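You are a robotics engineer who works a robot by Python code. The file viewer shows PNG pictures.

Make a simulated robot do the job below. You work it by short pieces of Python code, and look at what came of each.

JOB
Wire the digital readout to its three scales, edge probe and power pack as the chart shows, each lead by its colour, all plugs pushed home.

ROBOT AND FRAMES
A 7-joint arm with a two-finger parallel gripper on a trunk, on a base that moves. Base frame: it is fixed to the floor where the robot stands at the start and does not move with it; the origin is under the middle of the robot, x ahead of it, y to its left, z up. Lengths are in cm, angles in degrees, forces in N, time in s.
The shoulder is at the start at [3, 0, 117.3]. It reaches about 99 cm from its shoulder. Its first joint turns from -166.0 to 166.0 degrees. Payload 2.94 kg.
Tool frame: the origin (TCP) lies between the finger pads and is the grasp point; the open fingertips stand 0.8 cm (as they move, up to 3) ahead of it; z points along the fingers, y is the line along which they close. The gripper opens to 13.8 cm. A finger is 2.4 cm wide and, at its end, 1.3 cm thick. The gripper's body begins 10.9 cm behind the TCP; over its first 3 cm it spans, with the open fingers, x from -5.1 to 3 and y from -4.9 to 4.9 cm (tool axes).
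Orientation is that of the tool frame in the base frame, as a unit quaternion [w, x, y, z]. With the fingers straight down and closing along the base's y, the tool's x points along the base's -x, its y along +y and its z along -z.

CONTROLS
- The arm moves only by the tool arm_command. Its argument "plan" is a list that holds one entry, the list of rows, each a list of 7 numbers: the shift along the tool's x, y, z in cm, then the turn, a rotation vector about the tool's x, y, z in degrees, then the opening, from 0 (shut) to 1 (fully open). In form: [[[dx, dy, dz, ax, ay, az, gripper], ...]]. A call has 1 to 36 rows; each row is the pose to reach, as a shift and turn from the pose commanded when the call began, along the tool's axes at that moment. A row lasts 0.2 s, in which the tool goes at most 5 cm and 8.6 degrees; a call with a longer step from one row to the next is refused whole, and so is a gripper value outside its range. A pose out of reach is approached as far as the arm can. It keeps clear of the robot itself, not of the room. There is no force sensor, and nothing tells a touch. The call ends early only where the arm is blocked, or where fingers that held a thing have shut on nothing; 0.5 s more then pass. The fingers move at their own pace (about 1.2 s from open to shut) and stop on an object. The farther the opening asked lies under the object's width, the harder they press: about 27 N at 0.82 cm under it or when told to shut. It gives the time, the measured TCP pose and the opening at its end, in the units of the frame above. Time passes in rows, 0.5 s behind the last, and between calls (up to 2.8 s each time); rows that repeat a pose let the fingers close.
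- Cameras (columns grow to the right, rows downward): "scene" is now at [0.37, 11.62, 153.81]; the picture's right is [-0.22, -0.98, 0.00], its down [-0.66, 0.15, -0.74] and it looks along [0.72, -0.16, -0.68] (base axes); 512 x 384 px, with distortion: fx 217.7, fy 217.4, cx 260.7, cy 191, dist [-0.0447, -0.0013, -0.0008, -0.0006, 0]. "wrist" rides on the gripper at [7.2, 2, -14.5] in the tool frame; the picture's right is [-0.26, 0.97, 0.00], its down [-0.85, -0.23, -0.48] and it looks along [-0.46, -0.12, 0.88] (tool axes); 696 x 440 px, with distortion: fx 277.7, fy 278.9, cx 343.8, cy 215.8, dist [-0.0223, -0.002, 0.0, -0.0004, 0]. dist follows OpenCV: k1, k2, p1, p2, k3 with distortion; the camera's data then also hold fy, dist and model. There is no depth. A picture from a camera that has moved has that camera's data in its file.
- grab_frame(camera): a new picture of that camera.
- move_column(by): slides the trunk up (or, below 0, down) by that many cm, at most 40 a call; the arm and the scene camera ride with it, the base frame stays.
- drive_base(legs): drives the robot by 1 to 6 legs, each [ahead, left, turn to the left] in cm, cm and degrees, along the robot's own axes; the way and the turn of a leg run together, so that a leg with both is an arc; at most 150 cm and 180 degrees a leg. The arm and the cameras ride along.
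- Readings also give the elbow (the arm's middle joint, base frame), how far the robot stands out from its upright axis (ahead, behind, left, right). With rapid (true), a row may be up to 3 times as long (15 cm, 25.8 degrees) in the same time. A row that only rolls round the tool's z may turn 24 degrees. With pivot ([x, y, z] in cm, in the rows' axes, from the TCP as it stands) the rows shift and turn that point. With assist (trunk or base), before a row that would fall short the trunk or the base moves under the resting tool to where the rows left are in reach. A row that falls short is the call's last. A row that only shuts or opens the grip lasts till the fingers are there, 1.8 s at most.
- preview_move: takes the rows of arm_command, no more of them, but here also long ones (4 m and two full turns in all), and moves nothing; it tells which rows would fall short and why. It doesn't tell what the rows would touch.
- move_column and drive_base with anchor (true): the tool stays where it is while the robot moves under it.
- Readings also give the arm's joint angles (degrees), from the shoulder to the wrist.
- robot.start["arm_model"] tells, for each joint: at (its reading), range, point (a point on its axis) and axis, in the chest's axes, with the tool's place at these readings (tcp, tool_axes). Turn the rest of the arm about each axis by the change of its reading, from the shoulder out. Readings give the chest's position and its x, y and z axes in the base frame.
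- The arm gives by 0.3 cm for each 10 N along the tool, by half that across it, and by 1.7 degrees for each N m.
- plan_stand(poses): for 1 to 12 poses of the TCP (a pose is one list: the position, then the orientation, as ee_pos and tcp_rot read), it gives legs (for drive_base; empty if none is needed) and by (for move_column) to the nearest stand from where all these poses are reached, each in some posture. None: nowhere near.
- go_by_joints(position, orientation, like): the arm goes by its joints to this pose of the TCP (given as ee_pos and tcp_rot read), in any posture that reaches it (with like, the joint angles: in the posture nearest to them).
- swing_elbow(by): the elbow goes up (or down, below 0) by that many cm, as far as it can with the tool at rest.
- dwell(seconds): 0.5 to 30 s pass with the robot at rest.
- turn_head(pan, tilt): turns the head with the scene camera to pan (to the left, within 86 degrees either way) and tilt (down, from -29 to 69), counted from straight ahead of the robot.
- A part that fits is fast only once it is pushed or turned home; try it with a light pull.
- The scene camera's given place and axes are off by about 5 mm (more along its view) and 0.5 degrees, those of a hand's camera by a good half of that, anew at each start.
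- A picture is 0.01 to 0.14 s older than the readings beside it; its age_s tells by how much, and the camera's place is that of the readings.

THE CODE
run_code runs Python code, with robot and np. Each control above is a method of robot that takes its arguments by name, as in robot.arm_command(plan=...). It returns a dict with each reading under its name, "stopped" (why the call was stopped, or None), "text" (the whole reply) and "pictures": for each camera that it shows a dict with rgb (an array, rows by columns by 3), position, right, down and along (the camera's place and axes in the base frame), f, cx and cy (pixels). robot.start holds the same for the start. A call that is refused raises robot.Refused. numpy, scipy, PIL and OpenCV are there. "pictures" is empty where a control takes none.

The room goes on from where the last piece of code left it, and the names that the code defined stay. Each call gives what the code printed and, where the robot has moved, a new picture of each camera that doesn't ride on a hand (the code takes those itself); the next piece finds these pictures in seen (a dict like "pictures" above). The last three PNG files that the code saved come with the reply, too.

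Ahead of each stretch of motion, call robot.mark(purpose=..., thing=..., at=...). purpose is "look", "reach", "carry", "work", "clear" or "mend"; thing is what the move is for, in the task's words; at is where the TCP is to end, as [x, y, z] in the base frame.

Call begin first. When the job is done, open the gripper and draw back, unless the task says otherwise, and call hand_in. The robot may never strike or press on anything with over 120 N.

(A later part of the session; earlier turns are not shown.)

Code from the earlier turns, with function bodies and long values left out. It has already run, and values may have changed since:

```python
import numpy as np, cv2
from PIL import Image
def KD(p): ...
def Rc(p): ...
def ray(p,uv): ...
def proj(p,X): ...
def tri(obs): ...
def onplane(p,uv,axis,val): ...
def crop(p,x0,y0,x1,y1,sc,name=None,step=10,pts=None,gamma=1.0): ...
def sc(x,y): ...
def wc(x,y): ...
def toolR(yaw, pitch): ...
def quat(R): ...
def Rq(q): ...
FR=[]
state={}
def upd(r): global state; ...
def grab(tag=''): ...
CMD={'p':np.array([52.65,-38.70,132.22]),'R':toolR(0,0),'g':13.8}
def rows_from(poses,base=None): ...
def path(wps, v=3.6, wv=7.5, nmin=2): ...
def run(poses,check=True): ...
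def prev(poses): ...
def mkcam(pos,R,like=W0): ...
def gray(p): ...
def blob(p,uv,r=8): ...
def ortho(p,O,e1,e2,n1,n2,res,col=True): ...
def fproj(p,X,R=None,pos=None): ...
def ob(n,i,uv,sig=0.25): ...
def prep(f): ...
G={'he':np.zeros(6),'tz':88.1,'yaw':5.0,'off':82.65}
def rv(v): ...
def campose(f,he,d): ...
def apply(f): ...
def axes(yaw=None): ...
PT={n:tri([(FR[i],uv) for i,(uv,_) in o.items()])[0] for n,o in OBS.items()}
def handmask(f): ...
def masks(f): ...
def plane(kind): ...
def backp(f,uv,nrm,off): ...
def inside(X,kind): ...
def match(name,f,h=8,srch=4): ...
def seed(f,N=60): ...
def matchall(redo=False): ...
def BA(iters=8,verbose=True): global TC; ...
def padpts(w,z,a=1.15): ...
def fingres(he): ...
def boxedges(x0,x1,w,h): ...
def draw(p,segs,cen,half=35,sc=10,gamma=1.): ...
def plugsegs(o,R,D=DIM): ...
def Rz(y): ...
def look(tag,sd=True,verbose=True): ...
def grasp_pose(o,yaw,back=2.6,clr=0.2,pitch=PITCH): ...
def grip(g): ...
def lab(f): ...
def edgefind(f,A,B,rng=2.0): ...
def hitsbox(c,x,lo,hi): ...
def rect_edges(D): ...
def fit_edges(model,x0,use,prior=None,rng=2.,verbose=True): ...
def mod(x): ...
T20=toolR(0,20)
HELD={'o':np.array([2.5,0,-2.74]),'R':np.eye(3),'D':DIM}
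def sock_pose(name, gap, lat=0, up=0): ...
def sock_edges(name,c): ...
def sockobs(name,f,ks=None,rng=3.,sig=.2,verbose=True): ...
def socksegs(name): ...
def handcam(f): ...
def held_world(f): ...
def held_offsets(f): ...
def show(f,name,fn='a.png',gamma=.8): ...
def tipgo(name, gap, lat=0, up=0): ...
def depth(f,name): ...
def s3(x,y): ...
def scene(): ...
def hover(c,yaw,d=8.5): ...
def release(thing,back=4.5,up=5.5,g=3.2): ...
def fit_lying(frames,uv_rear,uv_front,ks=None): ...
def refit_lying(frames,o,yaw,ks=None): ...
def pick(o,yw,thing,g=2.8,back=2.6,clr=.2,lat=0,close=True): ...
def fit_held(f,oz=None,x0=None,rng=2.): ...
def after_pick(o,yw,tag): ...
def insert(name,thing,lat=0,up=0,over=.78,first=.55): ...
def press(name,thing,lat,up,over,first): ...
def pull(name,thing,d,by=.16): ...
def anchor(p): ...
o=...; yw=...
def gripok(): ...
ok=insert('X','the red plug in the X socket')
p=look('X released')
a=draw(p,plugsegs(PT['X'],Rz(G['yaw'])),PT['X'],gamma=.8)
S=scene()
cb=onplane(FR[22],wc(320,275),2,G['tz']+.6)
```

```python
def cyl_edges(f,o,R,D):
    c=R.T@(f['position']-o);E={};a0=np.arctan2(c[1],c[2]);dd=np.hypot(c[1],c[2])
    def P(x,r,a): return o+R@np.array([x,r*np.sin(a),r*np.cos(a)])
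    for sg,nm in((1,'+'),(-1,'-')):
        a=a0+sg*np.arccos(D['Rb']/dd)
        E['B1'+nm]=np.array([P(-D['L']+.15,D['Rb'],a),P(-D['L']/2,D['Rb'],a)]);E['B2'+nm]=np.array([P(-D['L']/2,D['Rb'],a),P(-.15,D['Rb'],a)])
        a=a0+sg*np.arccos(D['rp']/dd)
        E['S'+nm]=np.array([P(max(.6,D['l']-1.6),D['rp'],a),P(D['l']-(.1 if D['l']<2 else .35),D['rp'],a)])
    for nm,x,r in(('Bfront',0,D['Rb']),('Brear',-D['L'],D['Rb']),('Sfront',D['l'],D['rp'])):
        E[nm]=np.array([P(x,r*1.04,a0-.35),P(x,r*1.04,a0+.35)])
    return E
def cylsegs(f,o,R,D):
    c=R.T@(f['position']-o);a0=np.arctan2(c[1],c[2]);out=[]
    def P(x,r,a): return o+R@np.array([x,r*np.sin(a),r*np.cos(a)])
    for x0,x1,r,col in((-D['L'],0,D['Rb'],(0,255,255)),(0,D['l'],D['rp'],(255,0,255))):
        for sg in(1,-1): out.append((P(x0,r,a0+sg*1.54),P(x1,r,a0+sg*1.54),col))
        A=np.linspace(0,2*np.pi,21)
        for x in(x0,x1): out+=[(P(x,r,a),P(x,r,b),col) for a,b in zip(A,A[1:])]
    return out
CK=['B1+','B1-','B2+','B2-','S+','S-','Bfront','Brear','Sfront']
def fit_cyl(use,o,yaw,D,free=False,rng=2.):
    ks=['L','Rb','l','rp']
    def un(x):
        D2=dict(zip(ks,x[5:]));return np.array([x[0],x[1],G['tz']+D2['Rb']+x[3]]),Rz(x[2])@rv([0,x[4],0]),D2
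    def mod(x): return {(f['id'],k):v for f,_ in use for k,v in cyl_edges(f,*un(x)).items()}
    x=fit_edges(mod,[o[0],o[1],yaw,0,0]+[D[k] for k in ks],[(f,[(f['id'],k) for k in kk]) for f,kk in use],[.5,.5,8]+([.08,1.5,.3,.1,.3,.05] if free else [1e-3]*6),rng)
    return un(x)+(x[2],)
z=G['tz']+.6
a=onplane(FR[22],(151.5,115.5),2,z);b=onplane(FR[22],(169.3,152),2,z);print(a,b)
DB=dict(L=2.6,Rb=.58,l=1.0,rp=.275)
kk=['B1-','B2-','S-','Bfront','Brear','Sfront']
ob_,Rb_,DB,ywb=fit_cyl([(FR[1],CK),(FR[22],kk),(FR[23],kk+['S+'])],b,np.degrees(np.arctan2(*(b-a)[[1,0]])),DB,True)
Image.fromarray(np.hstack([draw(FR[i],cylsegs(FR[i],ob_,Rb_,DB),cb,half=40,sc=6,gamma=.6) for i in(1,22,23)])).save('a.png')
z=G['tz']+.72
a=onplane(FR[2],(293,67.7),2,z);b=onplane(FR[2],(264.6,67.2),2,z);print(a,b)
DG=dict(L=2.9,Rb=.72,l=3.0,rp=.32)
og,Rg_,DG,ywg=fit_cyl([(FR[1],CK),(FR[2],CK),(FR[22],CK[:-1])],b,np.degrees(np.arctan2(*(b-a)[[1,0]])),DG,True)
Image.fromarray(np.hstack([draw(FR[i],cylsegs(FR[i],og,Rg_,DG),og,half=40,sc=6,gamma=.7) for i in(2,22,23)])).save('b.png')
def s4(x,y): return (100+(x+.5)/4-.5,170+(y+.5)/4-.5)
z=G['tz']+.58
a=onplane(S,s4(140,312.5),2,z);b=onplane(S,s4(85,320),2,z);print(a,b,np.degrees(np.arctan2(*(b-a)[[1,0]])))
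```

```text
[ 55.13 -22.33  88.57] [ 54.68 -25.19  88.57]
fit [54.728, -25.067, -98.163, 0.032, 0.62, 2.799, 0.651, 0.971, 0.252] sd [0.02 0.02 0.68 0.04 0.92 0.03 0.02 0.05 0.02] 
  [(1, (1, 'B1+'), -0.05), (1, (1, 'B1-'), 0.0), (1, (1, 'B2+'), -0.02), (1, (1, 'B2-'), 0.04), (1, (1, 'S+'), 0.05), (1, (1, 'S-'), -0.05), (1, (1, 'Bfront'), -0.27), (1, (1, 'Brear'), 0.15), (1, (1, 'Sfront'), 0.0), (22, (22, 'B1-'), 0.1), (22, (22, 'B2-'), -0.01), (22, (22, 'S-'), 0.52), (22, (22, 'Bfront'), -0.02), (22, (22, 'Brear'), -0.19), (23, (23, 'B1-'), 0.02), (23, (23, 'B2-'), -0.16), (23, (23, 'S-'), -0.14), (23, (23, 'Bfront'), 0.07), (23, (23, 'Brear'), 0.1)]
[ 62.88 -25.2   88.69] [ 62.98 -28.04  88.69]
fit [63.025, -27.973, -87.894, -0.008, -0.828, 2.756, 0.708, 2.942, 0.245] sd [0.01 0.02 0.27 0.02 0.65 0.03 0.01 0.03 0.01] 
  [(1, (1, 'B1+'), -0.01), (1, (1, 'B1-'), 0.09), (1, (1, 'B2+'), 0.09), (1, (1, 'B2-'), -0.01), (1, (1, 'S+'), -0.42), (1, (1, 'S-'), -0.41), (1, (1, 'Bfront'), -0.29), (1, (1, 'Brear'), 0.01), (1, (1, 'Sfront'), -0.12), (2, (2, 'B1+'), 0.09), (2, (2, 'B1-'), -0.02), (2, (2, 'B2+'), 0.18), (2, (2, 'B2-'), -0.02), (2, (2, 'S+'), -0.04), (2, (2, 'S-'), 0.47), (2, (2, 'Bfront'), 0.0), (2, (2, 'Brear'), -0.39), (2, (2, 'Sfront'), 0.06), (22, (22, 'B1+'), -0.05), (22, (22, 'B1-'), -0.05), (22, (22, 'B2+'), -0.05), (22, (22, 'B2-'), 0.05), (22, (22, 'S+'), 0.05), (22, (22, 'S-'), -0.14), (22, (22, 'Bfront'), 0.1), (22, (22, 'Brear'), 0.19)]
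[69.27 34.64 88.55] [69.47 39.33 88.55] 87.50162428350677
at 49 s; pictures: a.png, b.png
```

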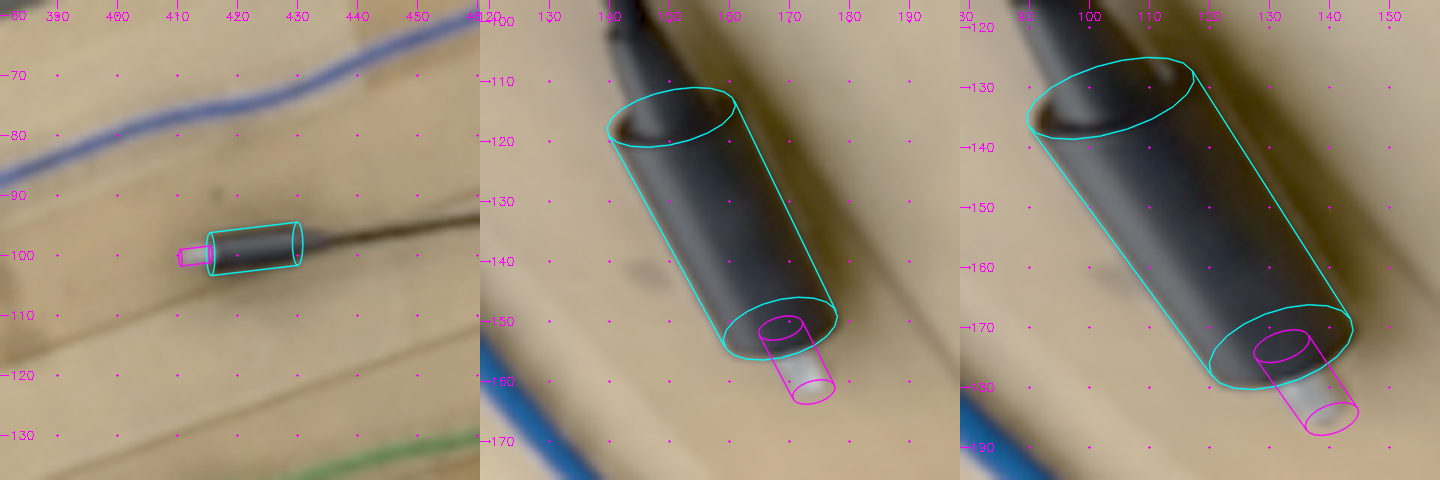

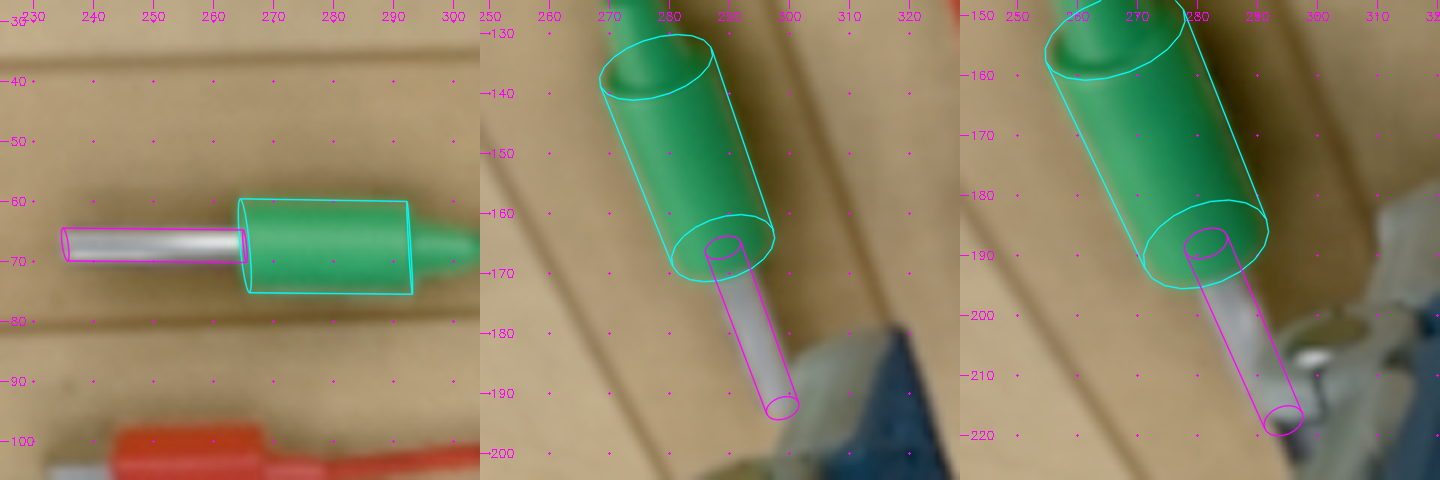

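```python
DB=dict(L=2.75,Rb=.64,l=.95,rp=.27);DG=dict(L=2.75,Rb=.705,l=2.97,rp=.3)
anchor(FR[-1])
q,Rg=hover([69.4,36.9,G['tz']+.64],88,7.5)
robot.mark(purpose='reach',thing='black lead, first plug',at=[69.3,35.8,91.3])
pl=path([([71.5,18,100.5],toolR(55,20),2.8),(q,Rg,2.8)])
if 'every row' in prev(pl):
    r=run(pl);p=look('blkL hover')
    crop(p,0,0,696,440,2,'w.png',step=50)
    Image.fromarray(draw(p,[],[69.4,37.5,88.6],gamma=.7)).save('a.png')
```

```text
14 every row is in reach
t 52.7 pos [69.53, 34.48, 95.56] rot [0.121, -0.684, 0.709, 0.12] w 2.91 J [-29.3, 50.7, 14.1, 73.9, 6.5, 44.0, -54.9]  
  meas-cmd [ 0.22  0.14 -0.1 ] [-0.36  0.28 -0.01]
BA 394 pts; med err 0.42 he [-0.04 -0.07 -0.07  0.41 -0.02 -0.16] tz 87.98 yaw 4.93 off 82.70 sd [0.02 0.01 0.03 0.02 0.03 0.04 0.03 0.06 0.03] nobs [90, 95, 89, 134, 9]
frame 30 d [ 0.03 -0.    0.07  0.   -0.03  0.01] true-cmd [ 0.23 -0.03 -0.02] [-0.14  0.11 -0.01]
at 53 s; pictures: scene, w.png, a.png
```

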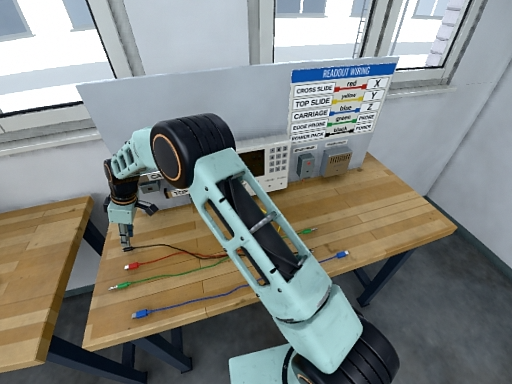

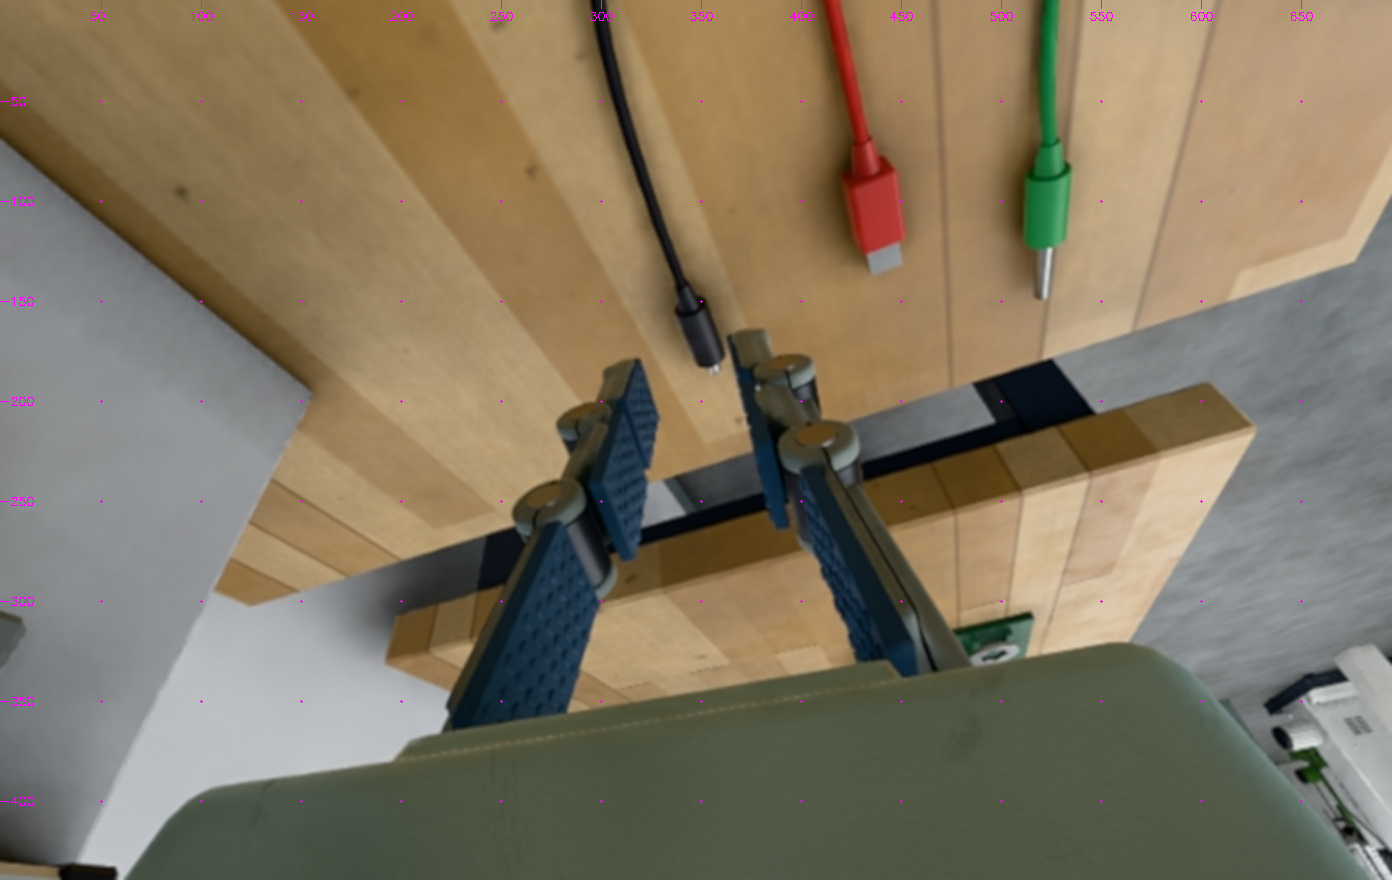

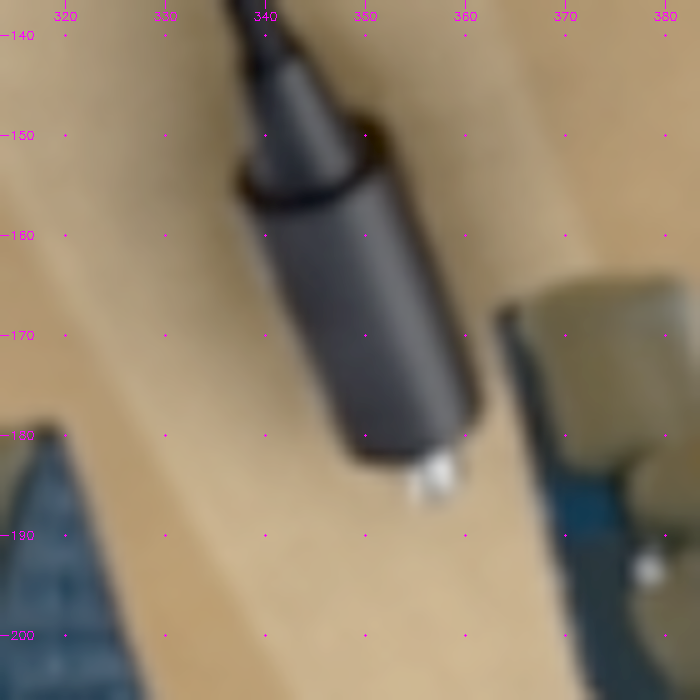

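```python
p=FR[30];z=G['tz']+DB['Rb']
a=onplane(p,(344.7,153),2,z);b=onplane(p,(354.6,178.8),2,z)
o,R_,_,yw=fit_cyl([(p,CK[:4]+['Bfront'])],b,np.degrees(np.arctan2(*(b-a)[[1,0]])),DB)
Image.fromarray(draw(p,cylsegs(p,o,R_,DB),o,gamma=.7)).save('b.png')
def held_offsets(f):
    c=handcam(f)
    if 'W' in HELD['D']: E={k:HELD['o']+v@HELD['R'].T for k,v in rect_edges(HELD['D']).items()};ks=['Btop-','Stop-','Brear','Bfront','Sfront']
    else: E=cyl_edges(c,HELD['o'],HELD['R'],HELD['D']);ks=['B1-','B2-','S-','S+','Brear','Bfront','Sfront']
    out={}
    for k in ks:
        m=edgefind(c,*E[k],rng=2.5);out[k]=None if m is None else round(float(m[3]),2)
    print('edge offsets px',out);return out
def after_pick_cyl(o,yw,D,tag):
    p=look(tag);RH=p['tR']@T20.T
    HELD.update(D=D,R=rv([0,np.degrees(np.arcsin(RH[2,0])),0]),o=RH.T@(o-p['tp']));print('from bench pose',HELD['o']);HELD['o'][1]=.02
    held_offsets(p);show(p,None,gamma=.6);return p
if abs(yw-93)<6:
    r=pick(o,yw,'black lead, first plug',g=2.6,back=2.55,clr=.12)
    p=after_pick_cyl(o,yw,DB,'blkL held')
```

```text
fit [69.143, 38.214, 91.919, 0.0, 0.0, 2.75, 0.64, 0.95, 0.27] sd [0.03 0.03 1.03 0.   0.   0.   0.   0.   0.  ] 
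  [(30, (30, 'B1+'), 0.05), (30, (30, 'B1-'), -0.05), (30, (30, 'B2+'), 0.1), (30, (30, 'B2-'), -0.1), (30, (30, 'Bfront'), 0.0)]
t 54.6 pos [69.18, 35.8, 91.24] rot [-0.121, 0.709, -0.684, -0.124] w 1.39 J [-29.8, 56.1, 15.3, 71.7, 5.2, 41.4, -58.6]  
  meas-cmd [-0.05  0.13 -0.09] [-0.05 -0.11  0.12]
BA 414 pts; med err 0.42 he [-0.04 -0.06 -0.08  0.41 -0.02 -0.16] tz 87.97 yaw 4.92 off 82.70 sd [0.02 0.01 0.03 0.02 0.03 0.04 0.03 0.06 0.03] nobs [95, 89, 135, 28, 28]
frame 31 d [-0.02 -0.14 -0.04 -0.01 -0.02  0.02] true-cmd [-0.06  0.06 -0.05] [ 0.08 -0.34  0.12]
from bench pose [ 2.49 -0.05 -2.66]
edge offsets px {'B1-': 0.9, 'B2-': 0.6, 'S-': -0.1, 'S+': 0.0, 'Brear': None, 'Bfront': 0.8, 'Sfront': -0.7}
at 55 s; pictures: scene, b.png, a.png
```

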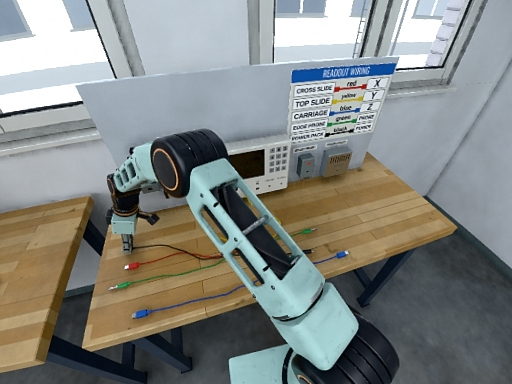

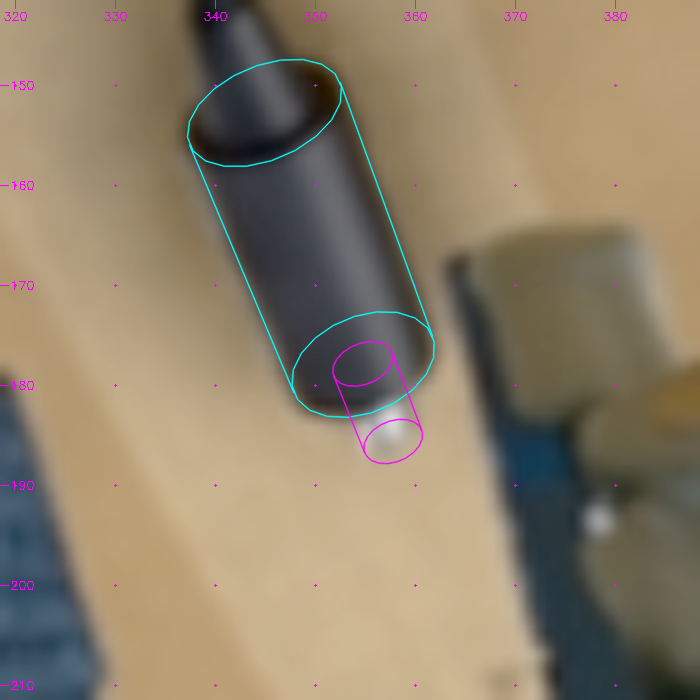

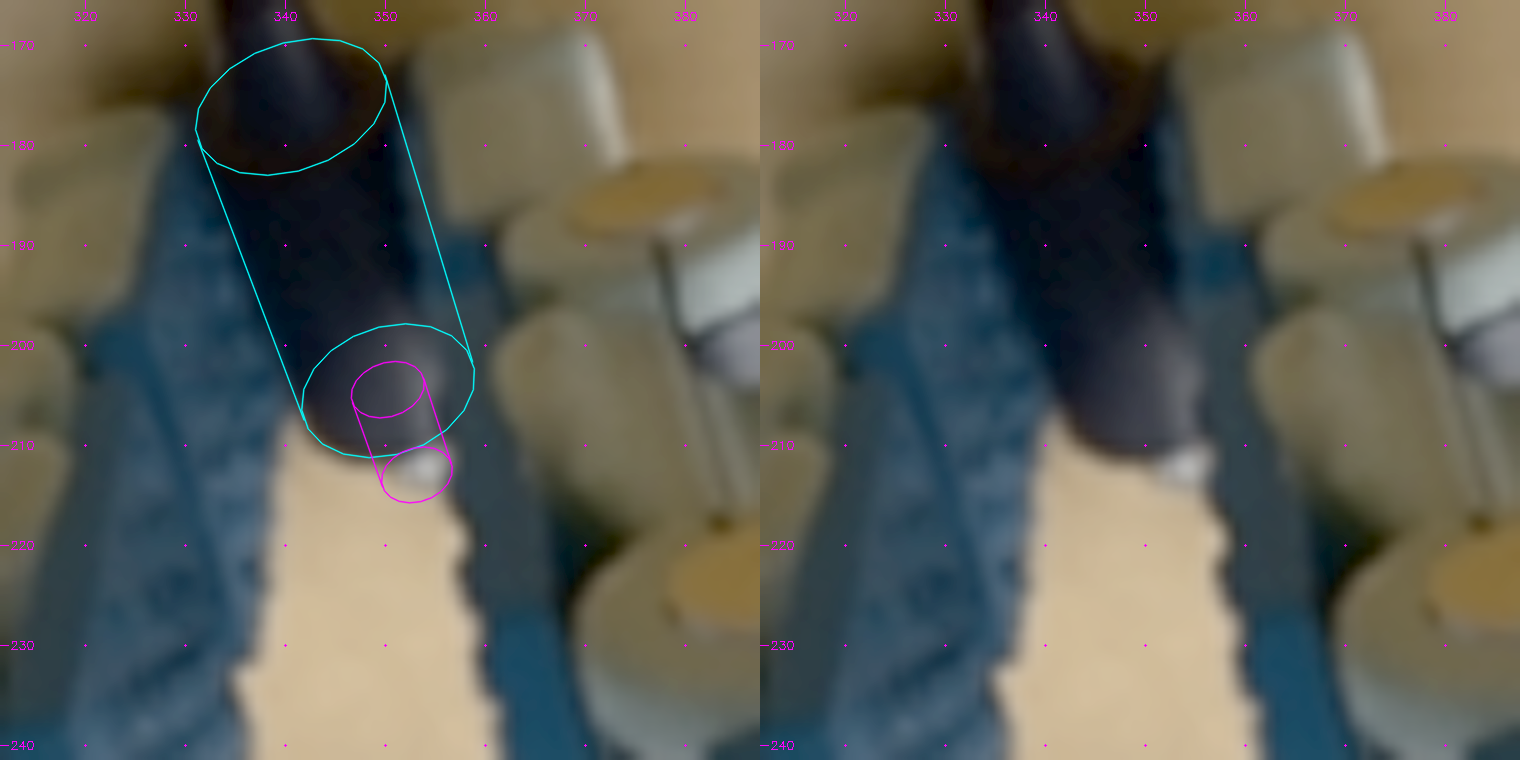

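```python
HELD['o'][0]=2.52;HELD['o'][2]=-2.65
held_offsets(FR[-1])
anchor(FR[-1]);q,Rs=sock_pose('POWER',1.2,.1)
robot.mark(purpose='carry',thing='black plug to the readout POWER socket',at=q.tolist())
c=CMD['p']
pl=path([(c+[.2,-.8,4],toolR(87,20),None),([72,22,104],toolR(35,20),None),([74,-2,105],toolR(5,20),None),([77,-19.5,101],toolR(5,20),None),(q,Rs,None)])
if 'every row' in prev(pl):
    r=run(pl); p=look('POWER pre')
    crop(p,0,0,696,440,2,'w.png',step=50);held_offsets(p);show(p,'POWER',gamma=.6)
```

```text
edge offsets px {'B1-': 0.8, 'B2-': 0.5, 'S-': -0.3, 'S+': 0.0, 'Brear': None, 'Bfront': 0.4, 'Sfront': -1.1}
24 every row is in reach
t 59.8 pos [80.52, -23.13, 96.83] rot [0.172, -0.045, 0.984, 0.006] w 1.39 J [6.5, 36.4, -9.4, 98.1, 24.4, 28.9, -38.1]  
  meas-cmd [0.19 0.22 0.01] [-0.23  0.22  0.28]
BA 435 pts; med err 0.42 he [-0.04 -0.06 -0.08  0.41 -0.02 -0.17] tz 87.97 yaw 4.94 off 82.70 sd [0.02 0.01 0.03 0.02 0.03 0.04 0.03 0.05 0.03] nobs [91, 145, 28, 28, 102]
frame 32 d [-0.06  0.07  0.03 -0.07 -0.01  0.01] true-cmd [0.06 0.1  0.03] [-0.35  0.16  0.2 ]
edge offsets px {'B1-': 0.9, 'B2-': -0.2, 'S-': -0.2, 'S+': -0.7, 'Brear': 1.1, 'Bfront': 0.3, 'Sfront': None}
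tip rel. socket (in, left, up) [-1.14  0.19  0.01] ang [-0.33  0.19  0.19]
at 60 s; pictures: scene, w.png, a.png
```

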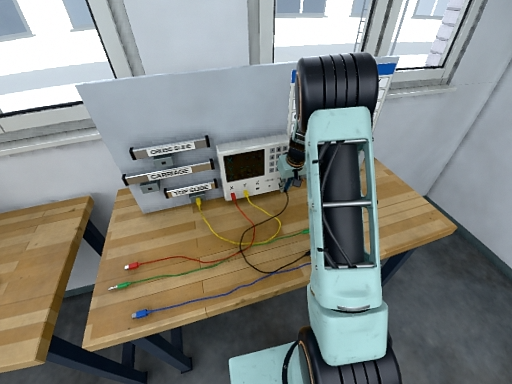

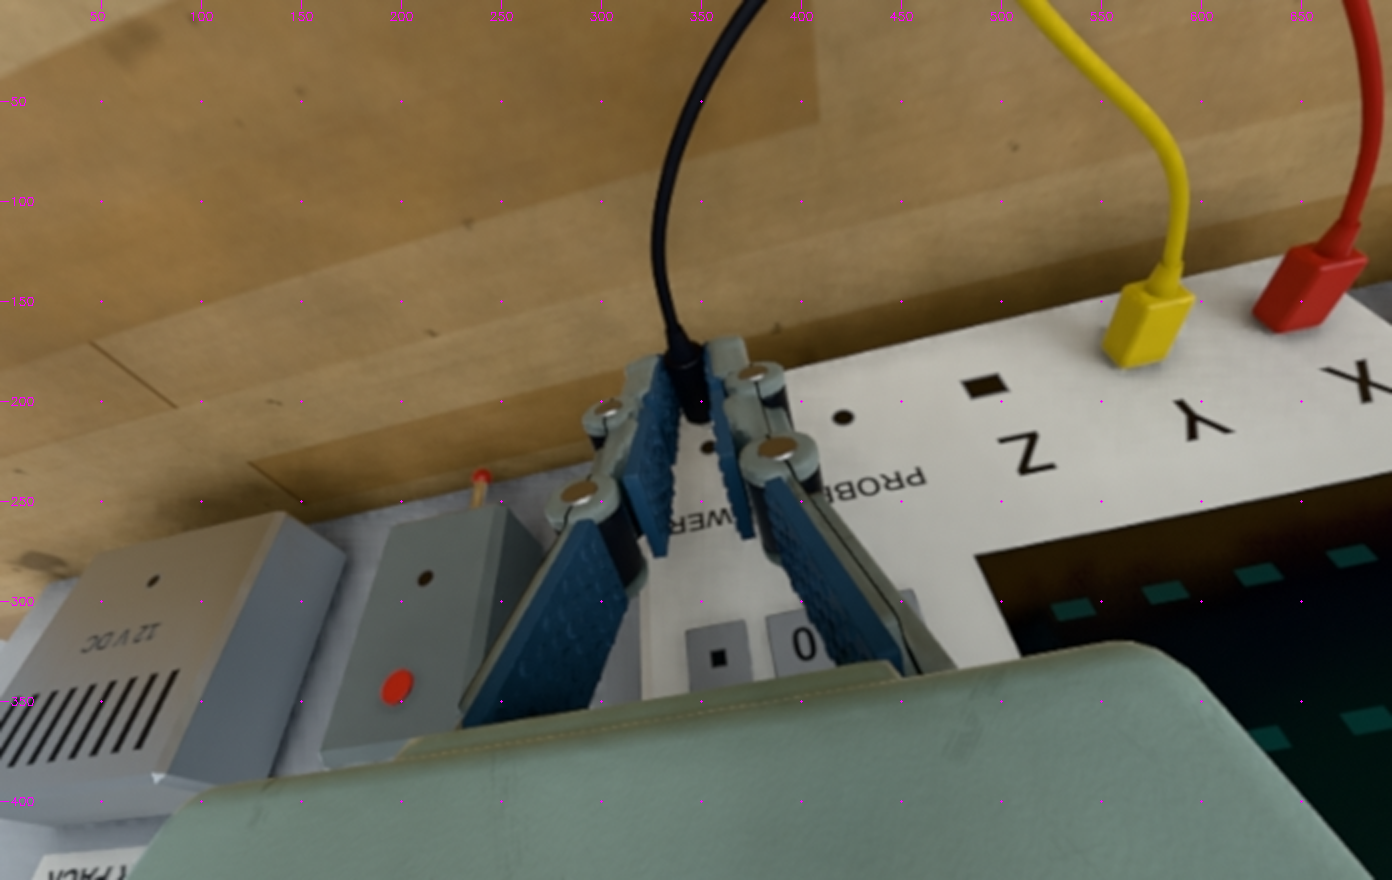

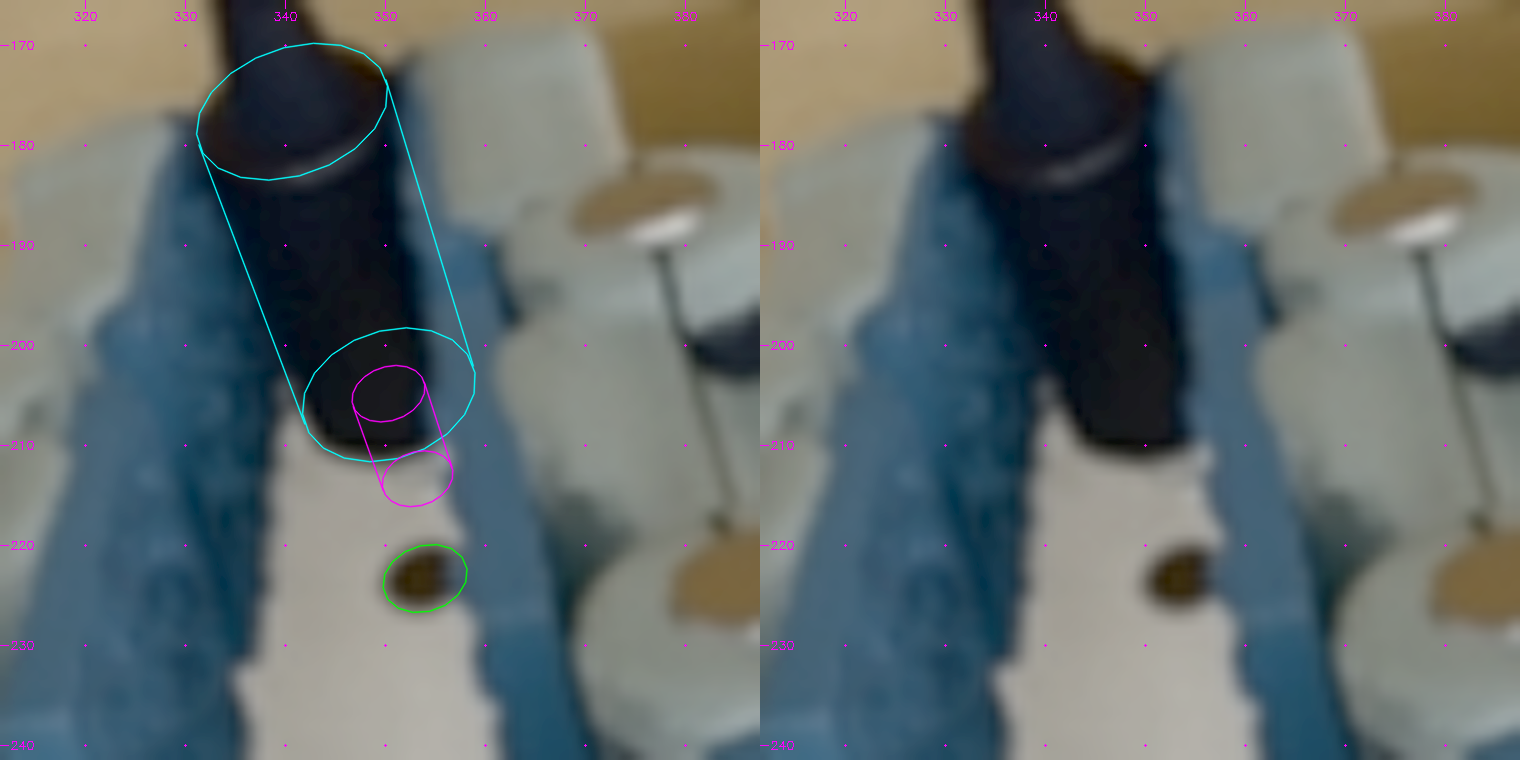

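```python
p=FR[-1]
for n in('Z','PROBE','EDGE','PACK'): sockobs(n,p,verbose=False)
BA(3,False);HELD['o'][1]=0.035;print(depth(p,'POWER'))
ok=insert('POWER','the black plug in the POWER socket',up=-.01,over=.75);print(ok)
```

```text
[-1.15  0.21  0.02]
t 61.4 pos [81.92, -23.27, 96.77] rot [0.174, -0.043, 0.984, 0.008] w 1.39 J [5.9, 38.3, -10.3, 95.0, 25.5, 30.1, -38.3]  
  meas-cmd [-0.17  0.05 -0.04] [0.04 0.01 0.09]
frame 33 d [ 0.02 -0.01  0.07 -0.05  0.02 -0.06] true-cmd [-0.29 -0.05 -0.06] [-0.1  -0.11  0.05]
entered [ 0.27 -0.02 -0.06]
edge offsets px {'B1-': 0.8, 'B2-': 0.7, 'S-': -0.4, 'S+': 1.7, 'Brear': 1.1, 'Bfront': 0.3, 'Sfront': -2.0}
t 62.4 pos [82.53, -23.27, 96.76] rot [0.169, -0.043, 0.985, 0.009] w 1.39 J [5.3, 39.7, -11.0, 92.2, 24.8, 32.3, -36.9]  
  meas-cmd [-0.71 -0.05 -0.05] [0.13 0.6  0.11]
frame 34 d [-0.05  0.05 -0.02  0.03  0.06 -0.07] true-cmd [-0.65 -0.09 -0.02] [0.06 0.64 0.1 ]
pressed [ 1.01 -0.03 -0.07]
edge offsets px {'B1-': 0.9, 'B2-': 1.1, 'S-': None, 'S+': 0.4, 'Brear': 1.0, 'Bfront': 1.4, 'Sfront': None}
t 63.0 pos [82.49, -23.26, 96.71] rot [0.178, -0.043, 0.983, 0.008] w 1.39 J [5.9, 38.9, -10.2, 93.9, 25.5, 30.2, -38.0]  
  meas-cmd [ 0.1   0.06 -0.04] [ 0.06 -0.46  0.09]
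frame 35 d [-0.01  0.02 -0.04  0.04  0.09  0.09] true-cmd [ 0.15  0.01 -0.01] [-0.06 -0.45  0.06]
pulled [ 1.02 -0.03 -0.06]
edge offsets px {'B1-': 1.0, 'B2-': 2.0, 'S-': None, 'S+': 0.8, 'Brear': 1.1, 'Bfront': 1.5, 'Sfront': None}
tip rel. socket (in, left, up) [ 1.02 -0.03 -0.06] ang [-0.1  -0.44  0.03]
True
at 63 s; pictures: scene, a.png
```

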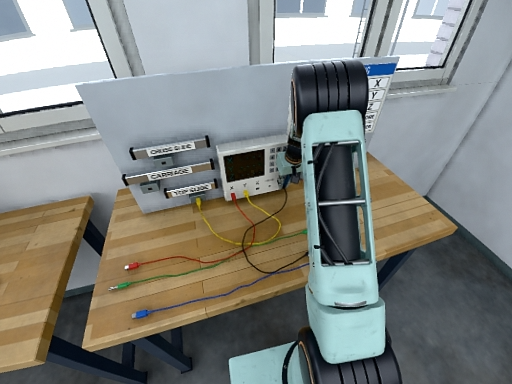

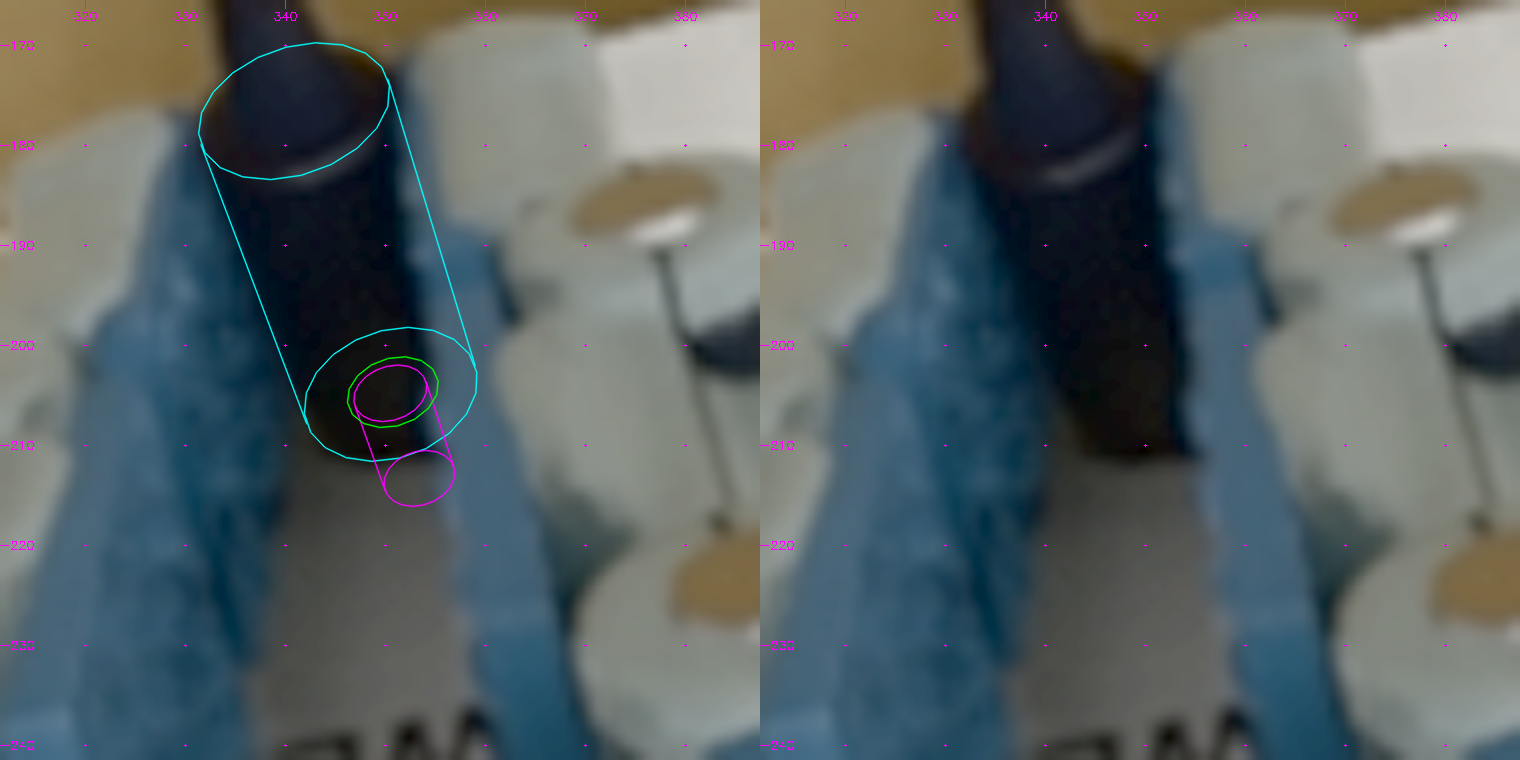

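```python
r=release('black plug in POWER',g=2.9)
p=look('POWER released');a=draw(p,cylsegs(p,PT['POWER'],Rz(G['yaw']),DB),PT['POWER'],gamma=.8)
for n in('Z','EDGE','PACK'): sockobs(n,p,verbose=False)
anchor(p)
q,Rg=hover([54.7,-24,G['tz']+.64],-85,9)
robot.mark(purpose='reach',thing='black lead, second plug',at=[54.7,-23,91.3])
pl=path([(q,Rg,2.9)])
if 'every row' in prev(pl):
    r=run(pl);p=look('blkR hover')
    crop(p,0,0,696,440,2,'w.png',step=50)
    Image.fromarray(np.hstack([a,draw(p,[],[54.7,-24,88.6],gamma=.7)])).save('a.png')
```

```text
t 64.8 pos [77.66, -23.75, 102.33] rot [0.174, -0.043, 0.984, 0.008] w 2.89 J [5.9, 28.3, -11.8, 101.8, 23.2, 33.5, -37.9]  
  meas-cmd [-0.25 -0.05  0.08] [0.04 0.01 0.09]
BA 461 pts; med err 0.42 he [-0.04 -0.05 -0.08  0.41 -0.01 -0.17] tz 87.97 yaw 4.94 off 82.70 sd [0.01 0.01 0.03 0.02 0.02 0.03 0.03 0.05 0.02] nobs [118, 97, 92, 91, 137]
frame 36 d [ 0.01  0.04  0.04 -0.07  0.03 -0.04] true-cmd [-0.16 -0.11  0.04] [ 0.04 -0.07  0.04]
14 every row is in reach
t 67.9 pos [54.41, -20.78, 96.97] rot [0.128, 0.666, 0.725, -0.116] w 2.89 J [-60.6, 32.1, -68.6, 136.4, 20.9, 29.0, 63.2]  
  meas-cmd [-0.02  0.15 -0.09] [ 0.11 -0.12 -0.12]
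BA 478 pts; med err 0.43 he [-0.03 -0.05 -0.09  0.42 -0.02 -0.17] tz 87.97 yaw 4.95 off 82.70 sd [0.01 0.01 0.03 0.02 0.02 0.03 0.03 0.05 0.02] nobs [100, 95, 94, 147, 92]
frame 37 d [ 0.01  0.04  0.   -0.13  0.13  0.  ] true-cmd [-0.09  0.21 -0.09] [-0.02  0.12  0.  ]
at 68 s; pictures: scene, w.png, a.png
```

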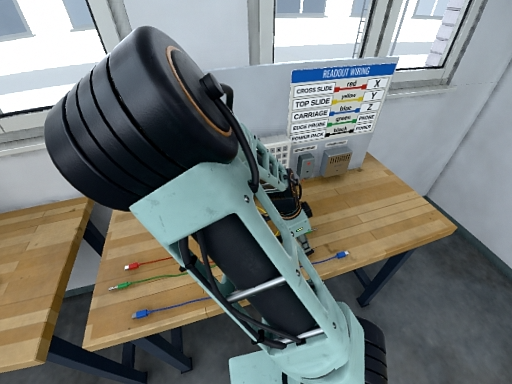

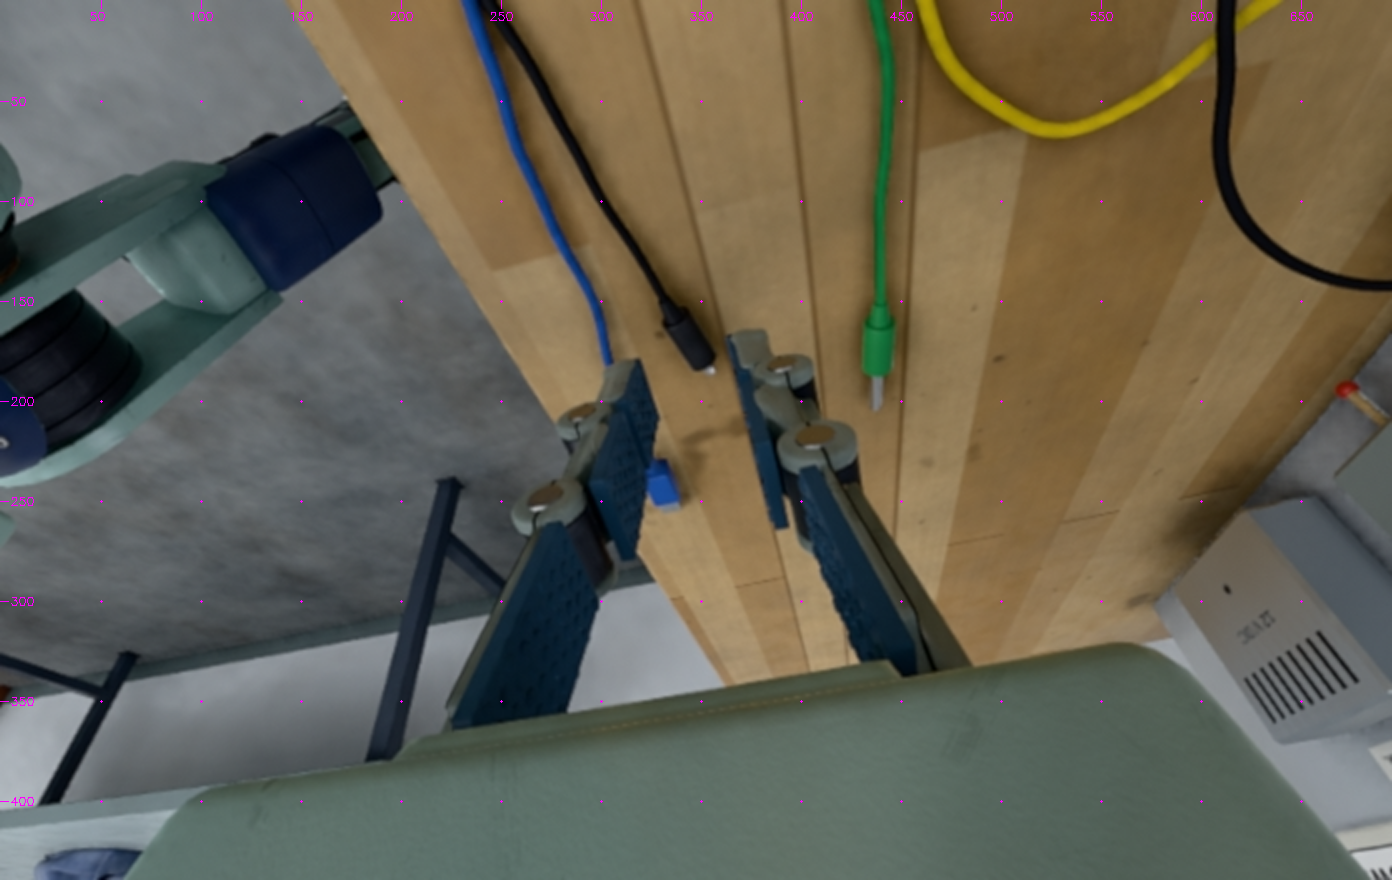

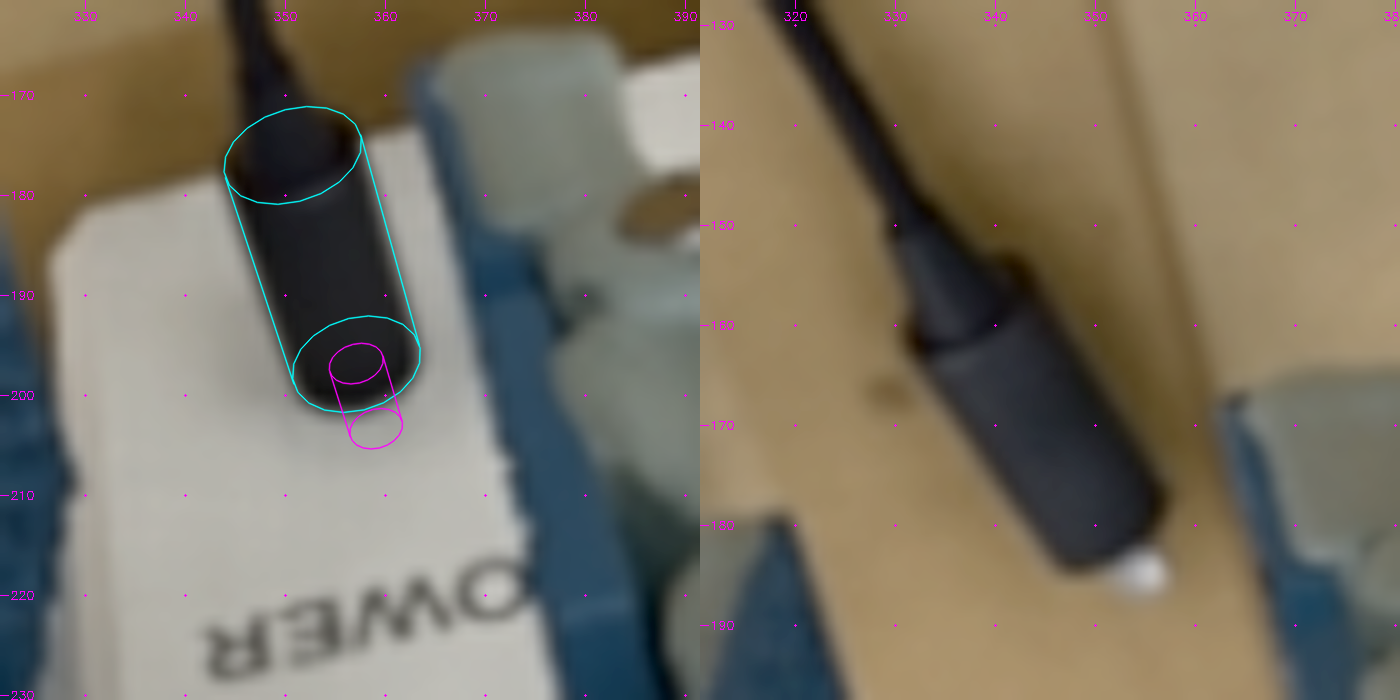

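```python
p=FR[37];z=G['tz']+DB['Rb']
a=onplane(p,(337.2,158.5),2,z);b=onplane(p,(351,180.3),2,z)
o,R_,_,yw=fit_cyl([(p,CK[:4]+['Bfront'])],b,np.degrees(np.arctan2(*(b-a)[[1,0]])),DB)
Image.fromarray(draw(p,cylsegs(p,o,R_,DB),o,gamma=.7)).save('b.png')
cl=[R_.T@(onplane(p,wc(*uv),2,G['tz']+.22)-o) for uv in[(585,282),(598,315),(607,355)]];print(cl)
if abs(yw+72)<7 and min(abs(c[1]) for c in cl[1:])>2.7:
    r=pick(o,yw,'black lead, second plug',g=2.4,back=2.55,clr=.12)
    p=after_pick_cyl(o,yw,DB,'blkR held')
```

```text
fit [54.843, -25.865, -72.258, 0.0, 0.0, 2.75, 0.64, 0.95, 0.27] sd [0.03 0.03 1.19 0.   0.   0.   0.   0.   0.  ] 
  [(37, (37, 'B1+'), 0.1), (37, (37, 'B1-'), -0.1), (37, (37, 'B2+'), 0.1), (37, (37, 'B2-'), -0.1), (37, (37, 'Bfront'), 0.0)]
[array([-5.89, -2.49, -0.42]), array([-4.26, -2.94, -0.42]), array([-2.21, -3.82, -0.42])]
t 70.2 pos [54.14, -23.61, 91.43] rot [0.14, 0.58, 0.796, -0.103] w 1.4 J [-38.3, 31.4, -47.8, 140.8, 22.9, 10.2, 46.4]  
  meas-cmd [ 0.07 -0.17  0.11] [-0.04  0.08  0.08]
BA 494 pts; med err 0.43 he [-0.04 -0.06 -0.08  0.42 -0.02 -0.17] tz 87.97 yaw 4.95 off 82.70 sd [0.01 0.01 0.03 0.02 0.02 0.03 0.03 0.05 0.02] nobs [96, 95, 148, 104, 74]
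frame 38 d [-0.11 -0.05 -0.03 -0.01  0.01 -0.05] true-cmd [ 0.05 -0.15  0.1 ] [-0.22  0.16 -0.02]
from bench pose [ 2.38  0.   -2.81]
edge offsets px {'B1-': 1.0, 'B2-': 2.4, 'S-': -1.2, 'S+': 0.9, 'Brear': None, 'Bfront': 0.6, 'Sfront': -1.4}
at 70 s; pictures: scene, b.png, a.png
```

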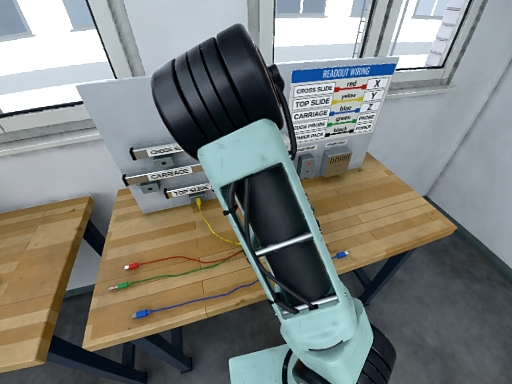

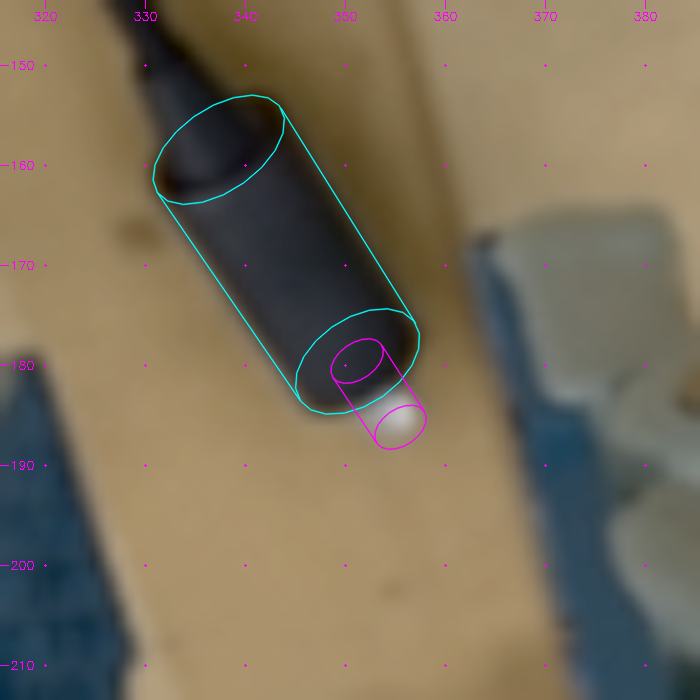

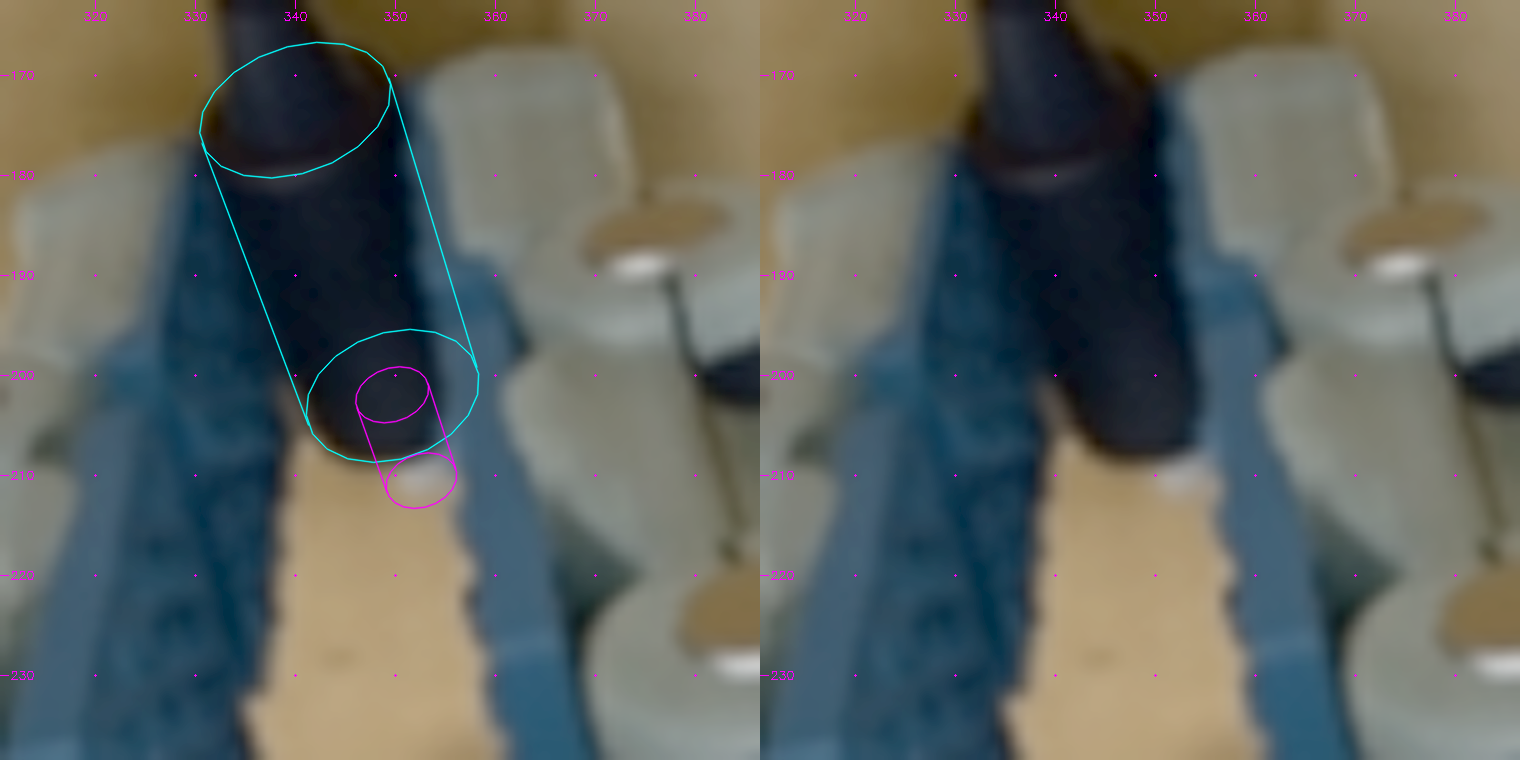

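```python
HELD['o'][:]=[2.385,.035,-2.79];held_offsets(FR[-1])
anchor(FR[-1]);q,Rs=sock_pose('PACK',1.2,.05)
robot.mark(purpose='carry',thing='black plug to the POWER PACK socket',at=q.tolist())
c=CMD['p']
pl=path([(c+[1.5,.3,6],toolR(-66,20),None),([68,-25,112],toolR(-25,20),None),([78,-40,112],toolR(0,20),None),([81.8,-50,100.5],toolR(5,20),None),(q,Rs,None)])
if 'every row' in prev(pl):
    r=run(pl); p=look('PACK pre')
    crop(p,0,0,696,440,2,'w.png',step=50);held_offsets(p);show(p,'PACK',gamma=.6)
```

```text
edge offsets px {'B1-': 1.2, 'B2-': 2.4, 'S-': -1.2, 'S+': 0.8, 'Brear': None, 'Bfront': 0.3, 'Sfront': -1.7}
21 every row is in reach
t 75.4 pos [83.9, -50.48, 96.82] rot [0.175, -0.044, 0.984, 0.007] w 1.4 J [23.9, 62.6, -29.8, 52.8, 46.8, 59.5, -62.0]  
  meas-cmd [0.07 0.31 0.06] [-0.09 -0.01  0.15]
BA 513 pts; med err 0.44 he [-0.03 -0.06 -0.08  0.41 -0.03 -0.2 ] tz 87.97 yaw 4.98 off 82.70 sd [0.01 0.01 0.03 0.02 0.02 0.03 0.03 0.05 0.02] nobs [99, 163, 107, 75, 57]
frame 39 d [-0.17  0.07 -0.01  0.03  0.04  0.02] true-cmd [0.06 0.08 0.03] [-0.12 -0.13  0.15]
edge offsets px {'B1-': 0.5, 'B2-': 0.4, 'S-': -0.9, 'S+': -0.3, 'Brear': 1.1, 'Bfront': 0.4, 'Sfront': -2.0}
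tip rel. socket (in, left, up) [-1.17  0.14  0.04] ang [-0.13 -0.12  0.11]
at 75 s; pictures: scene, w.png, a.png
```

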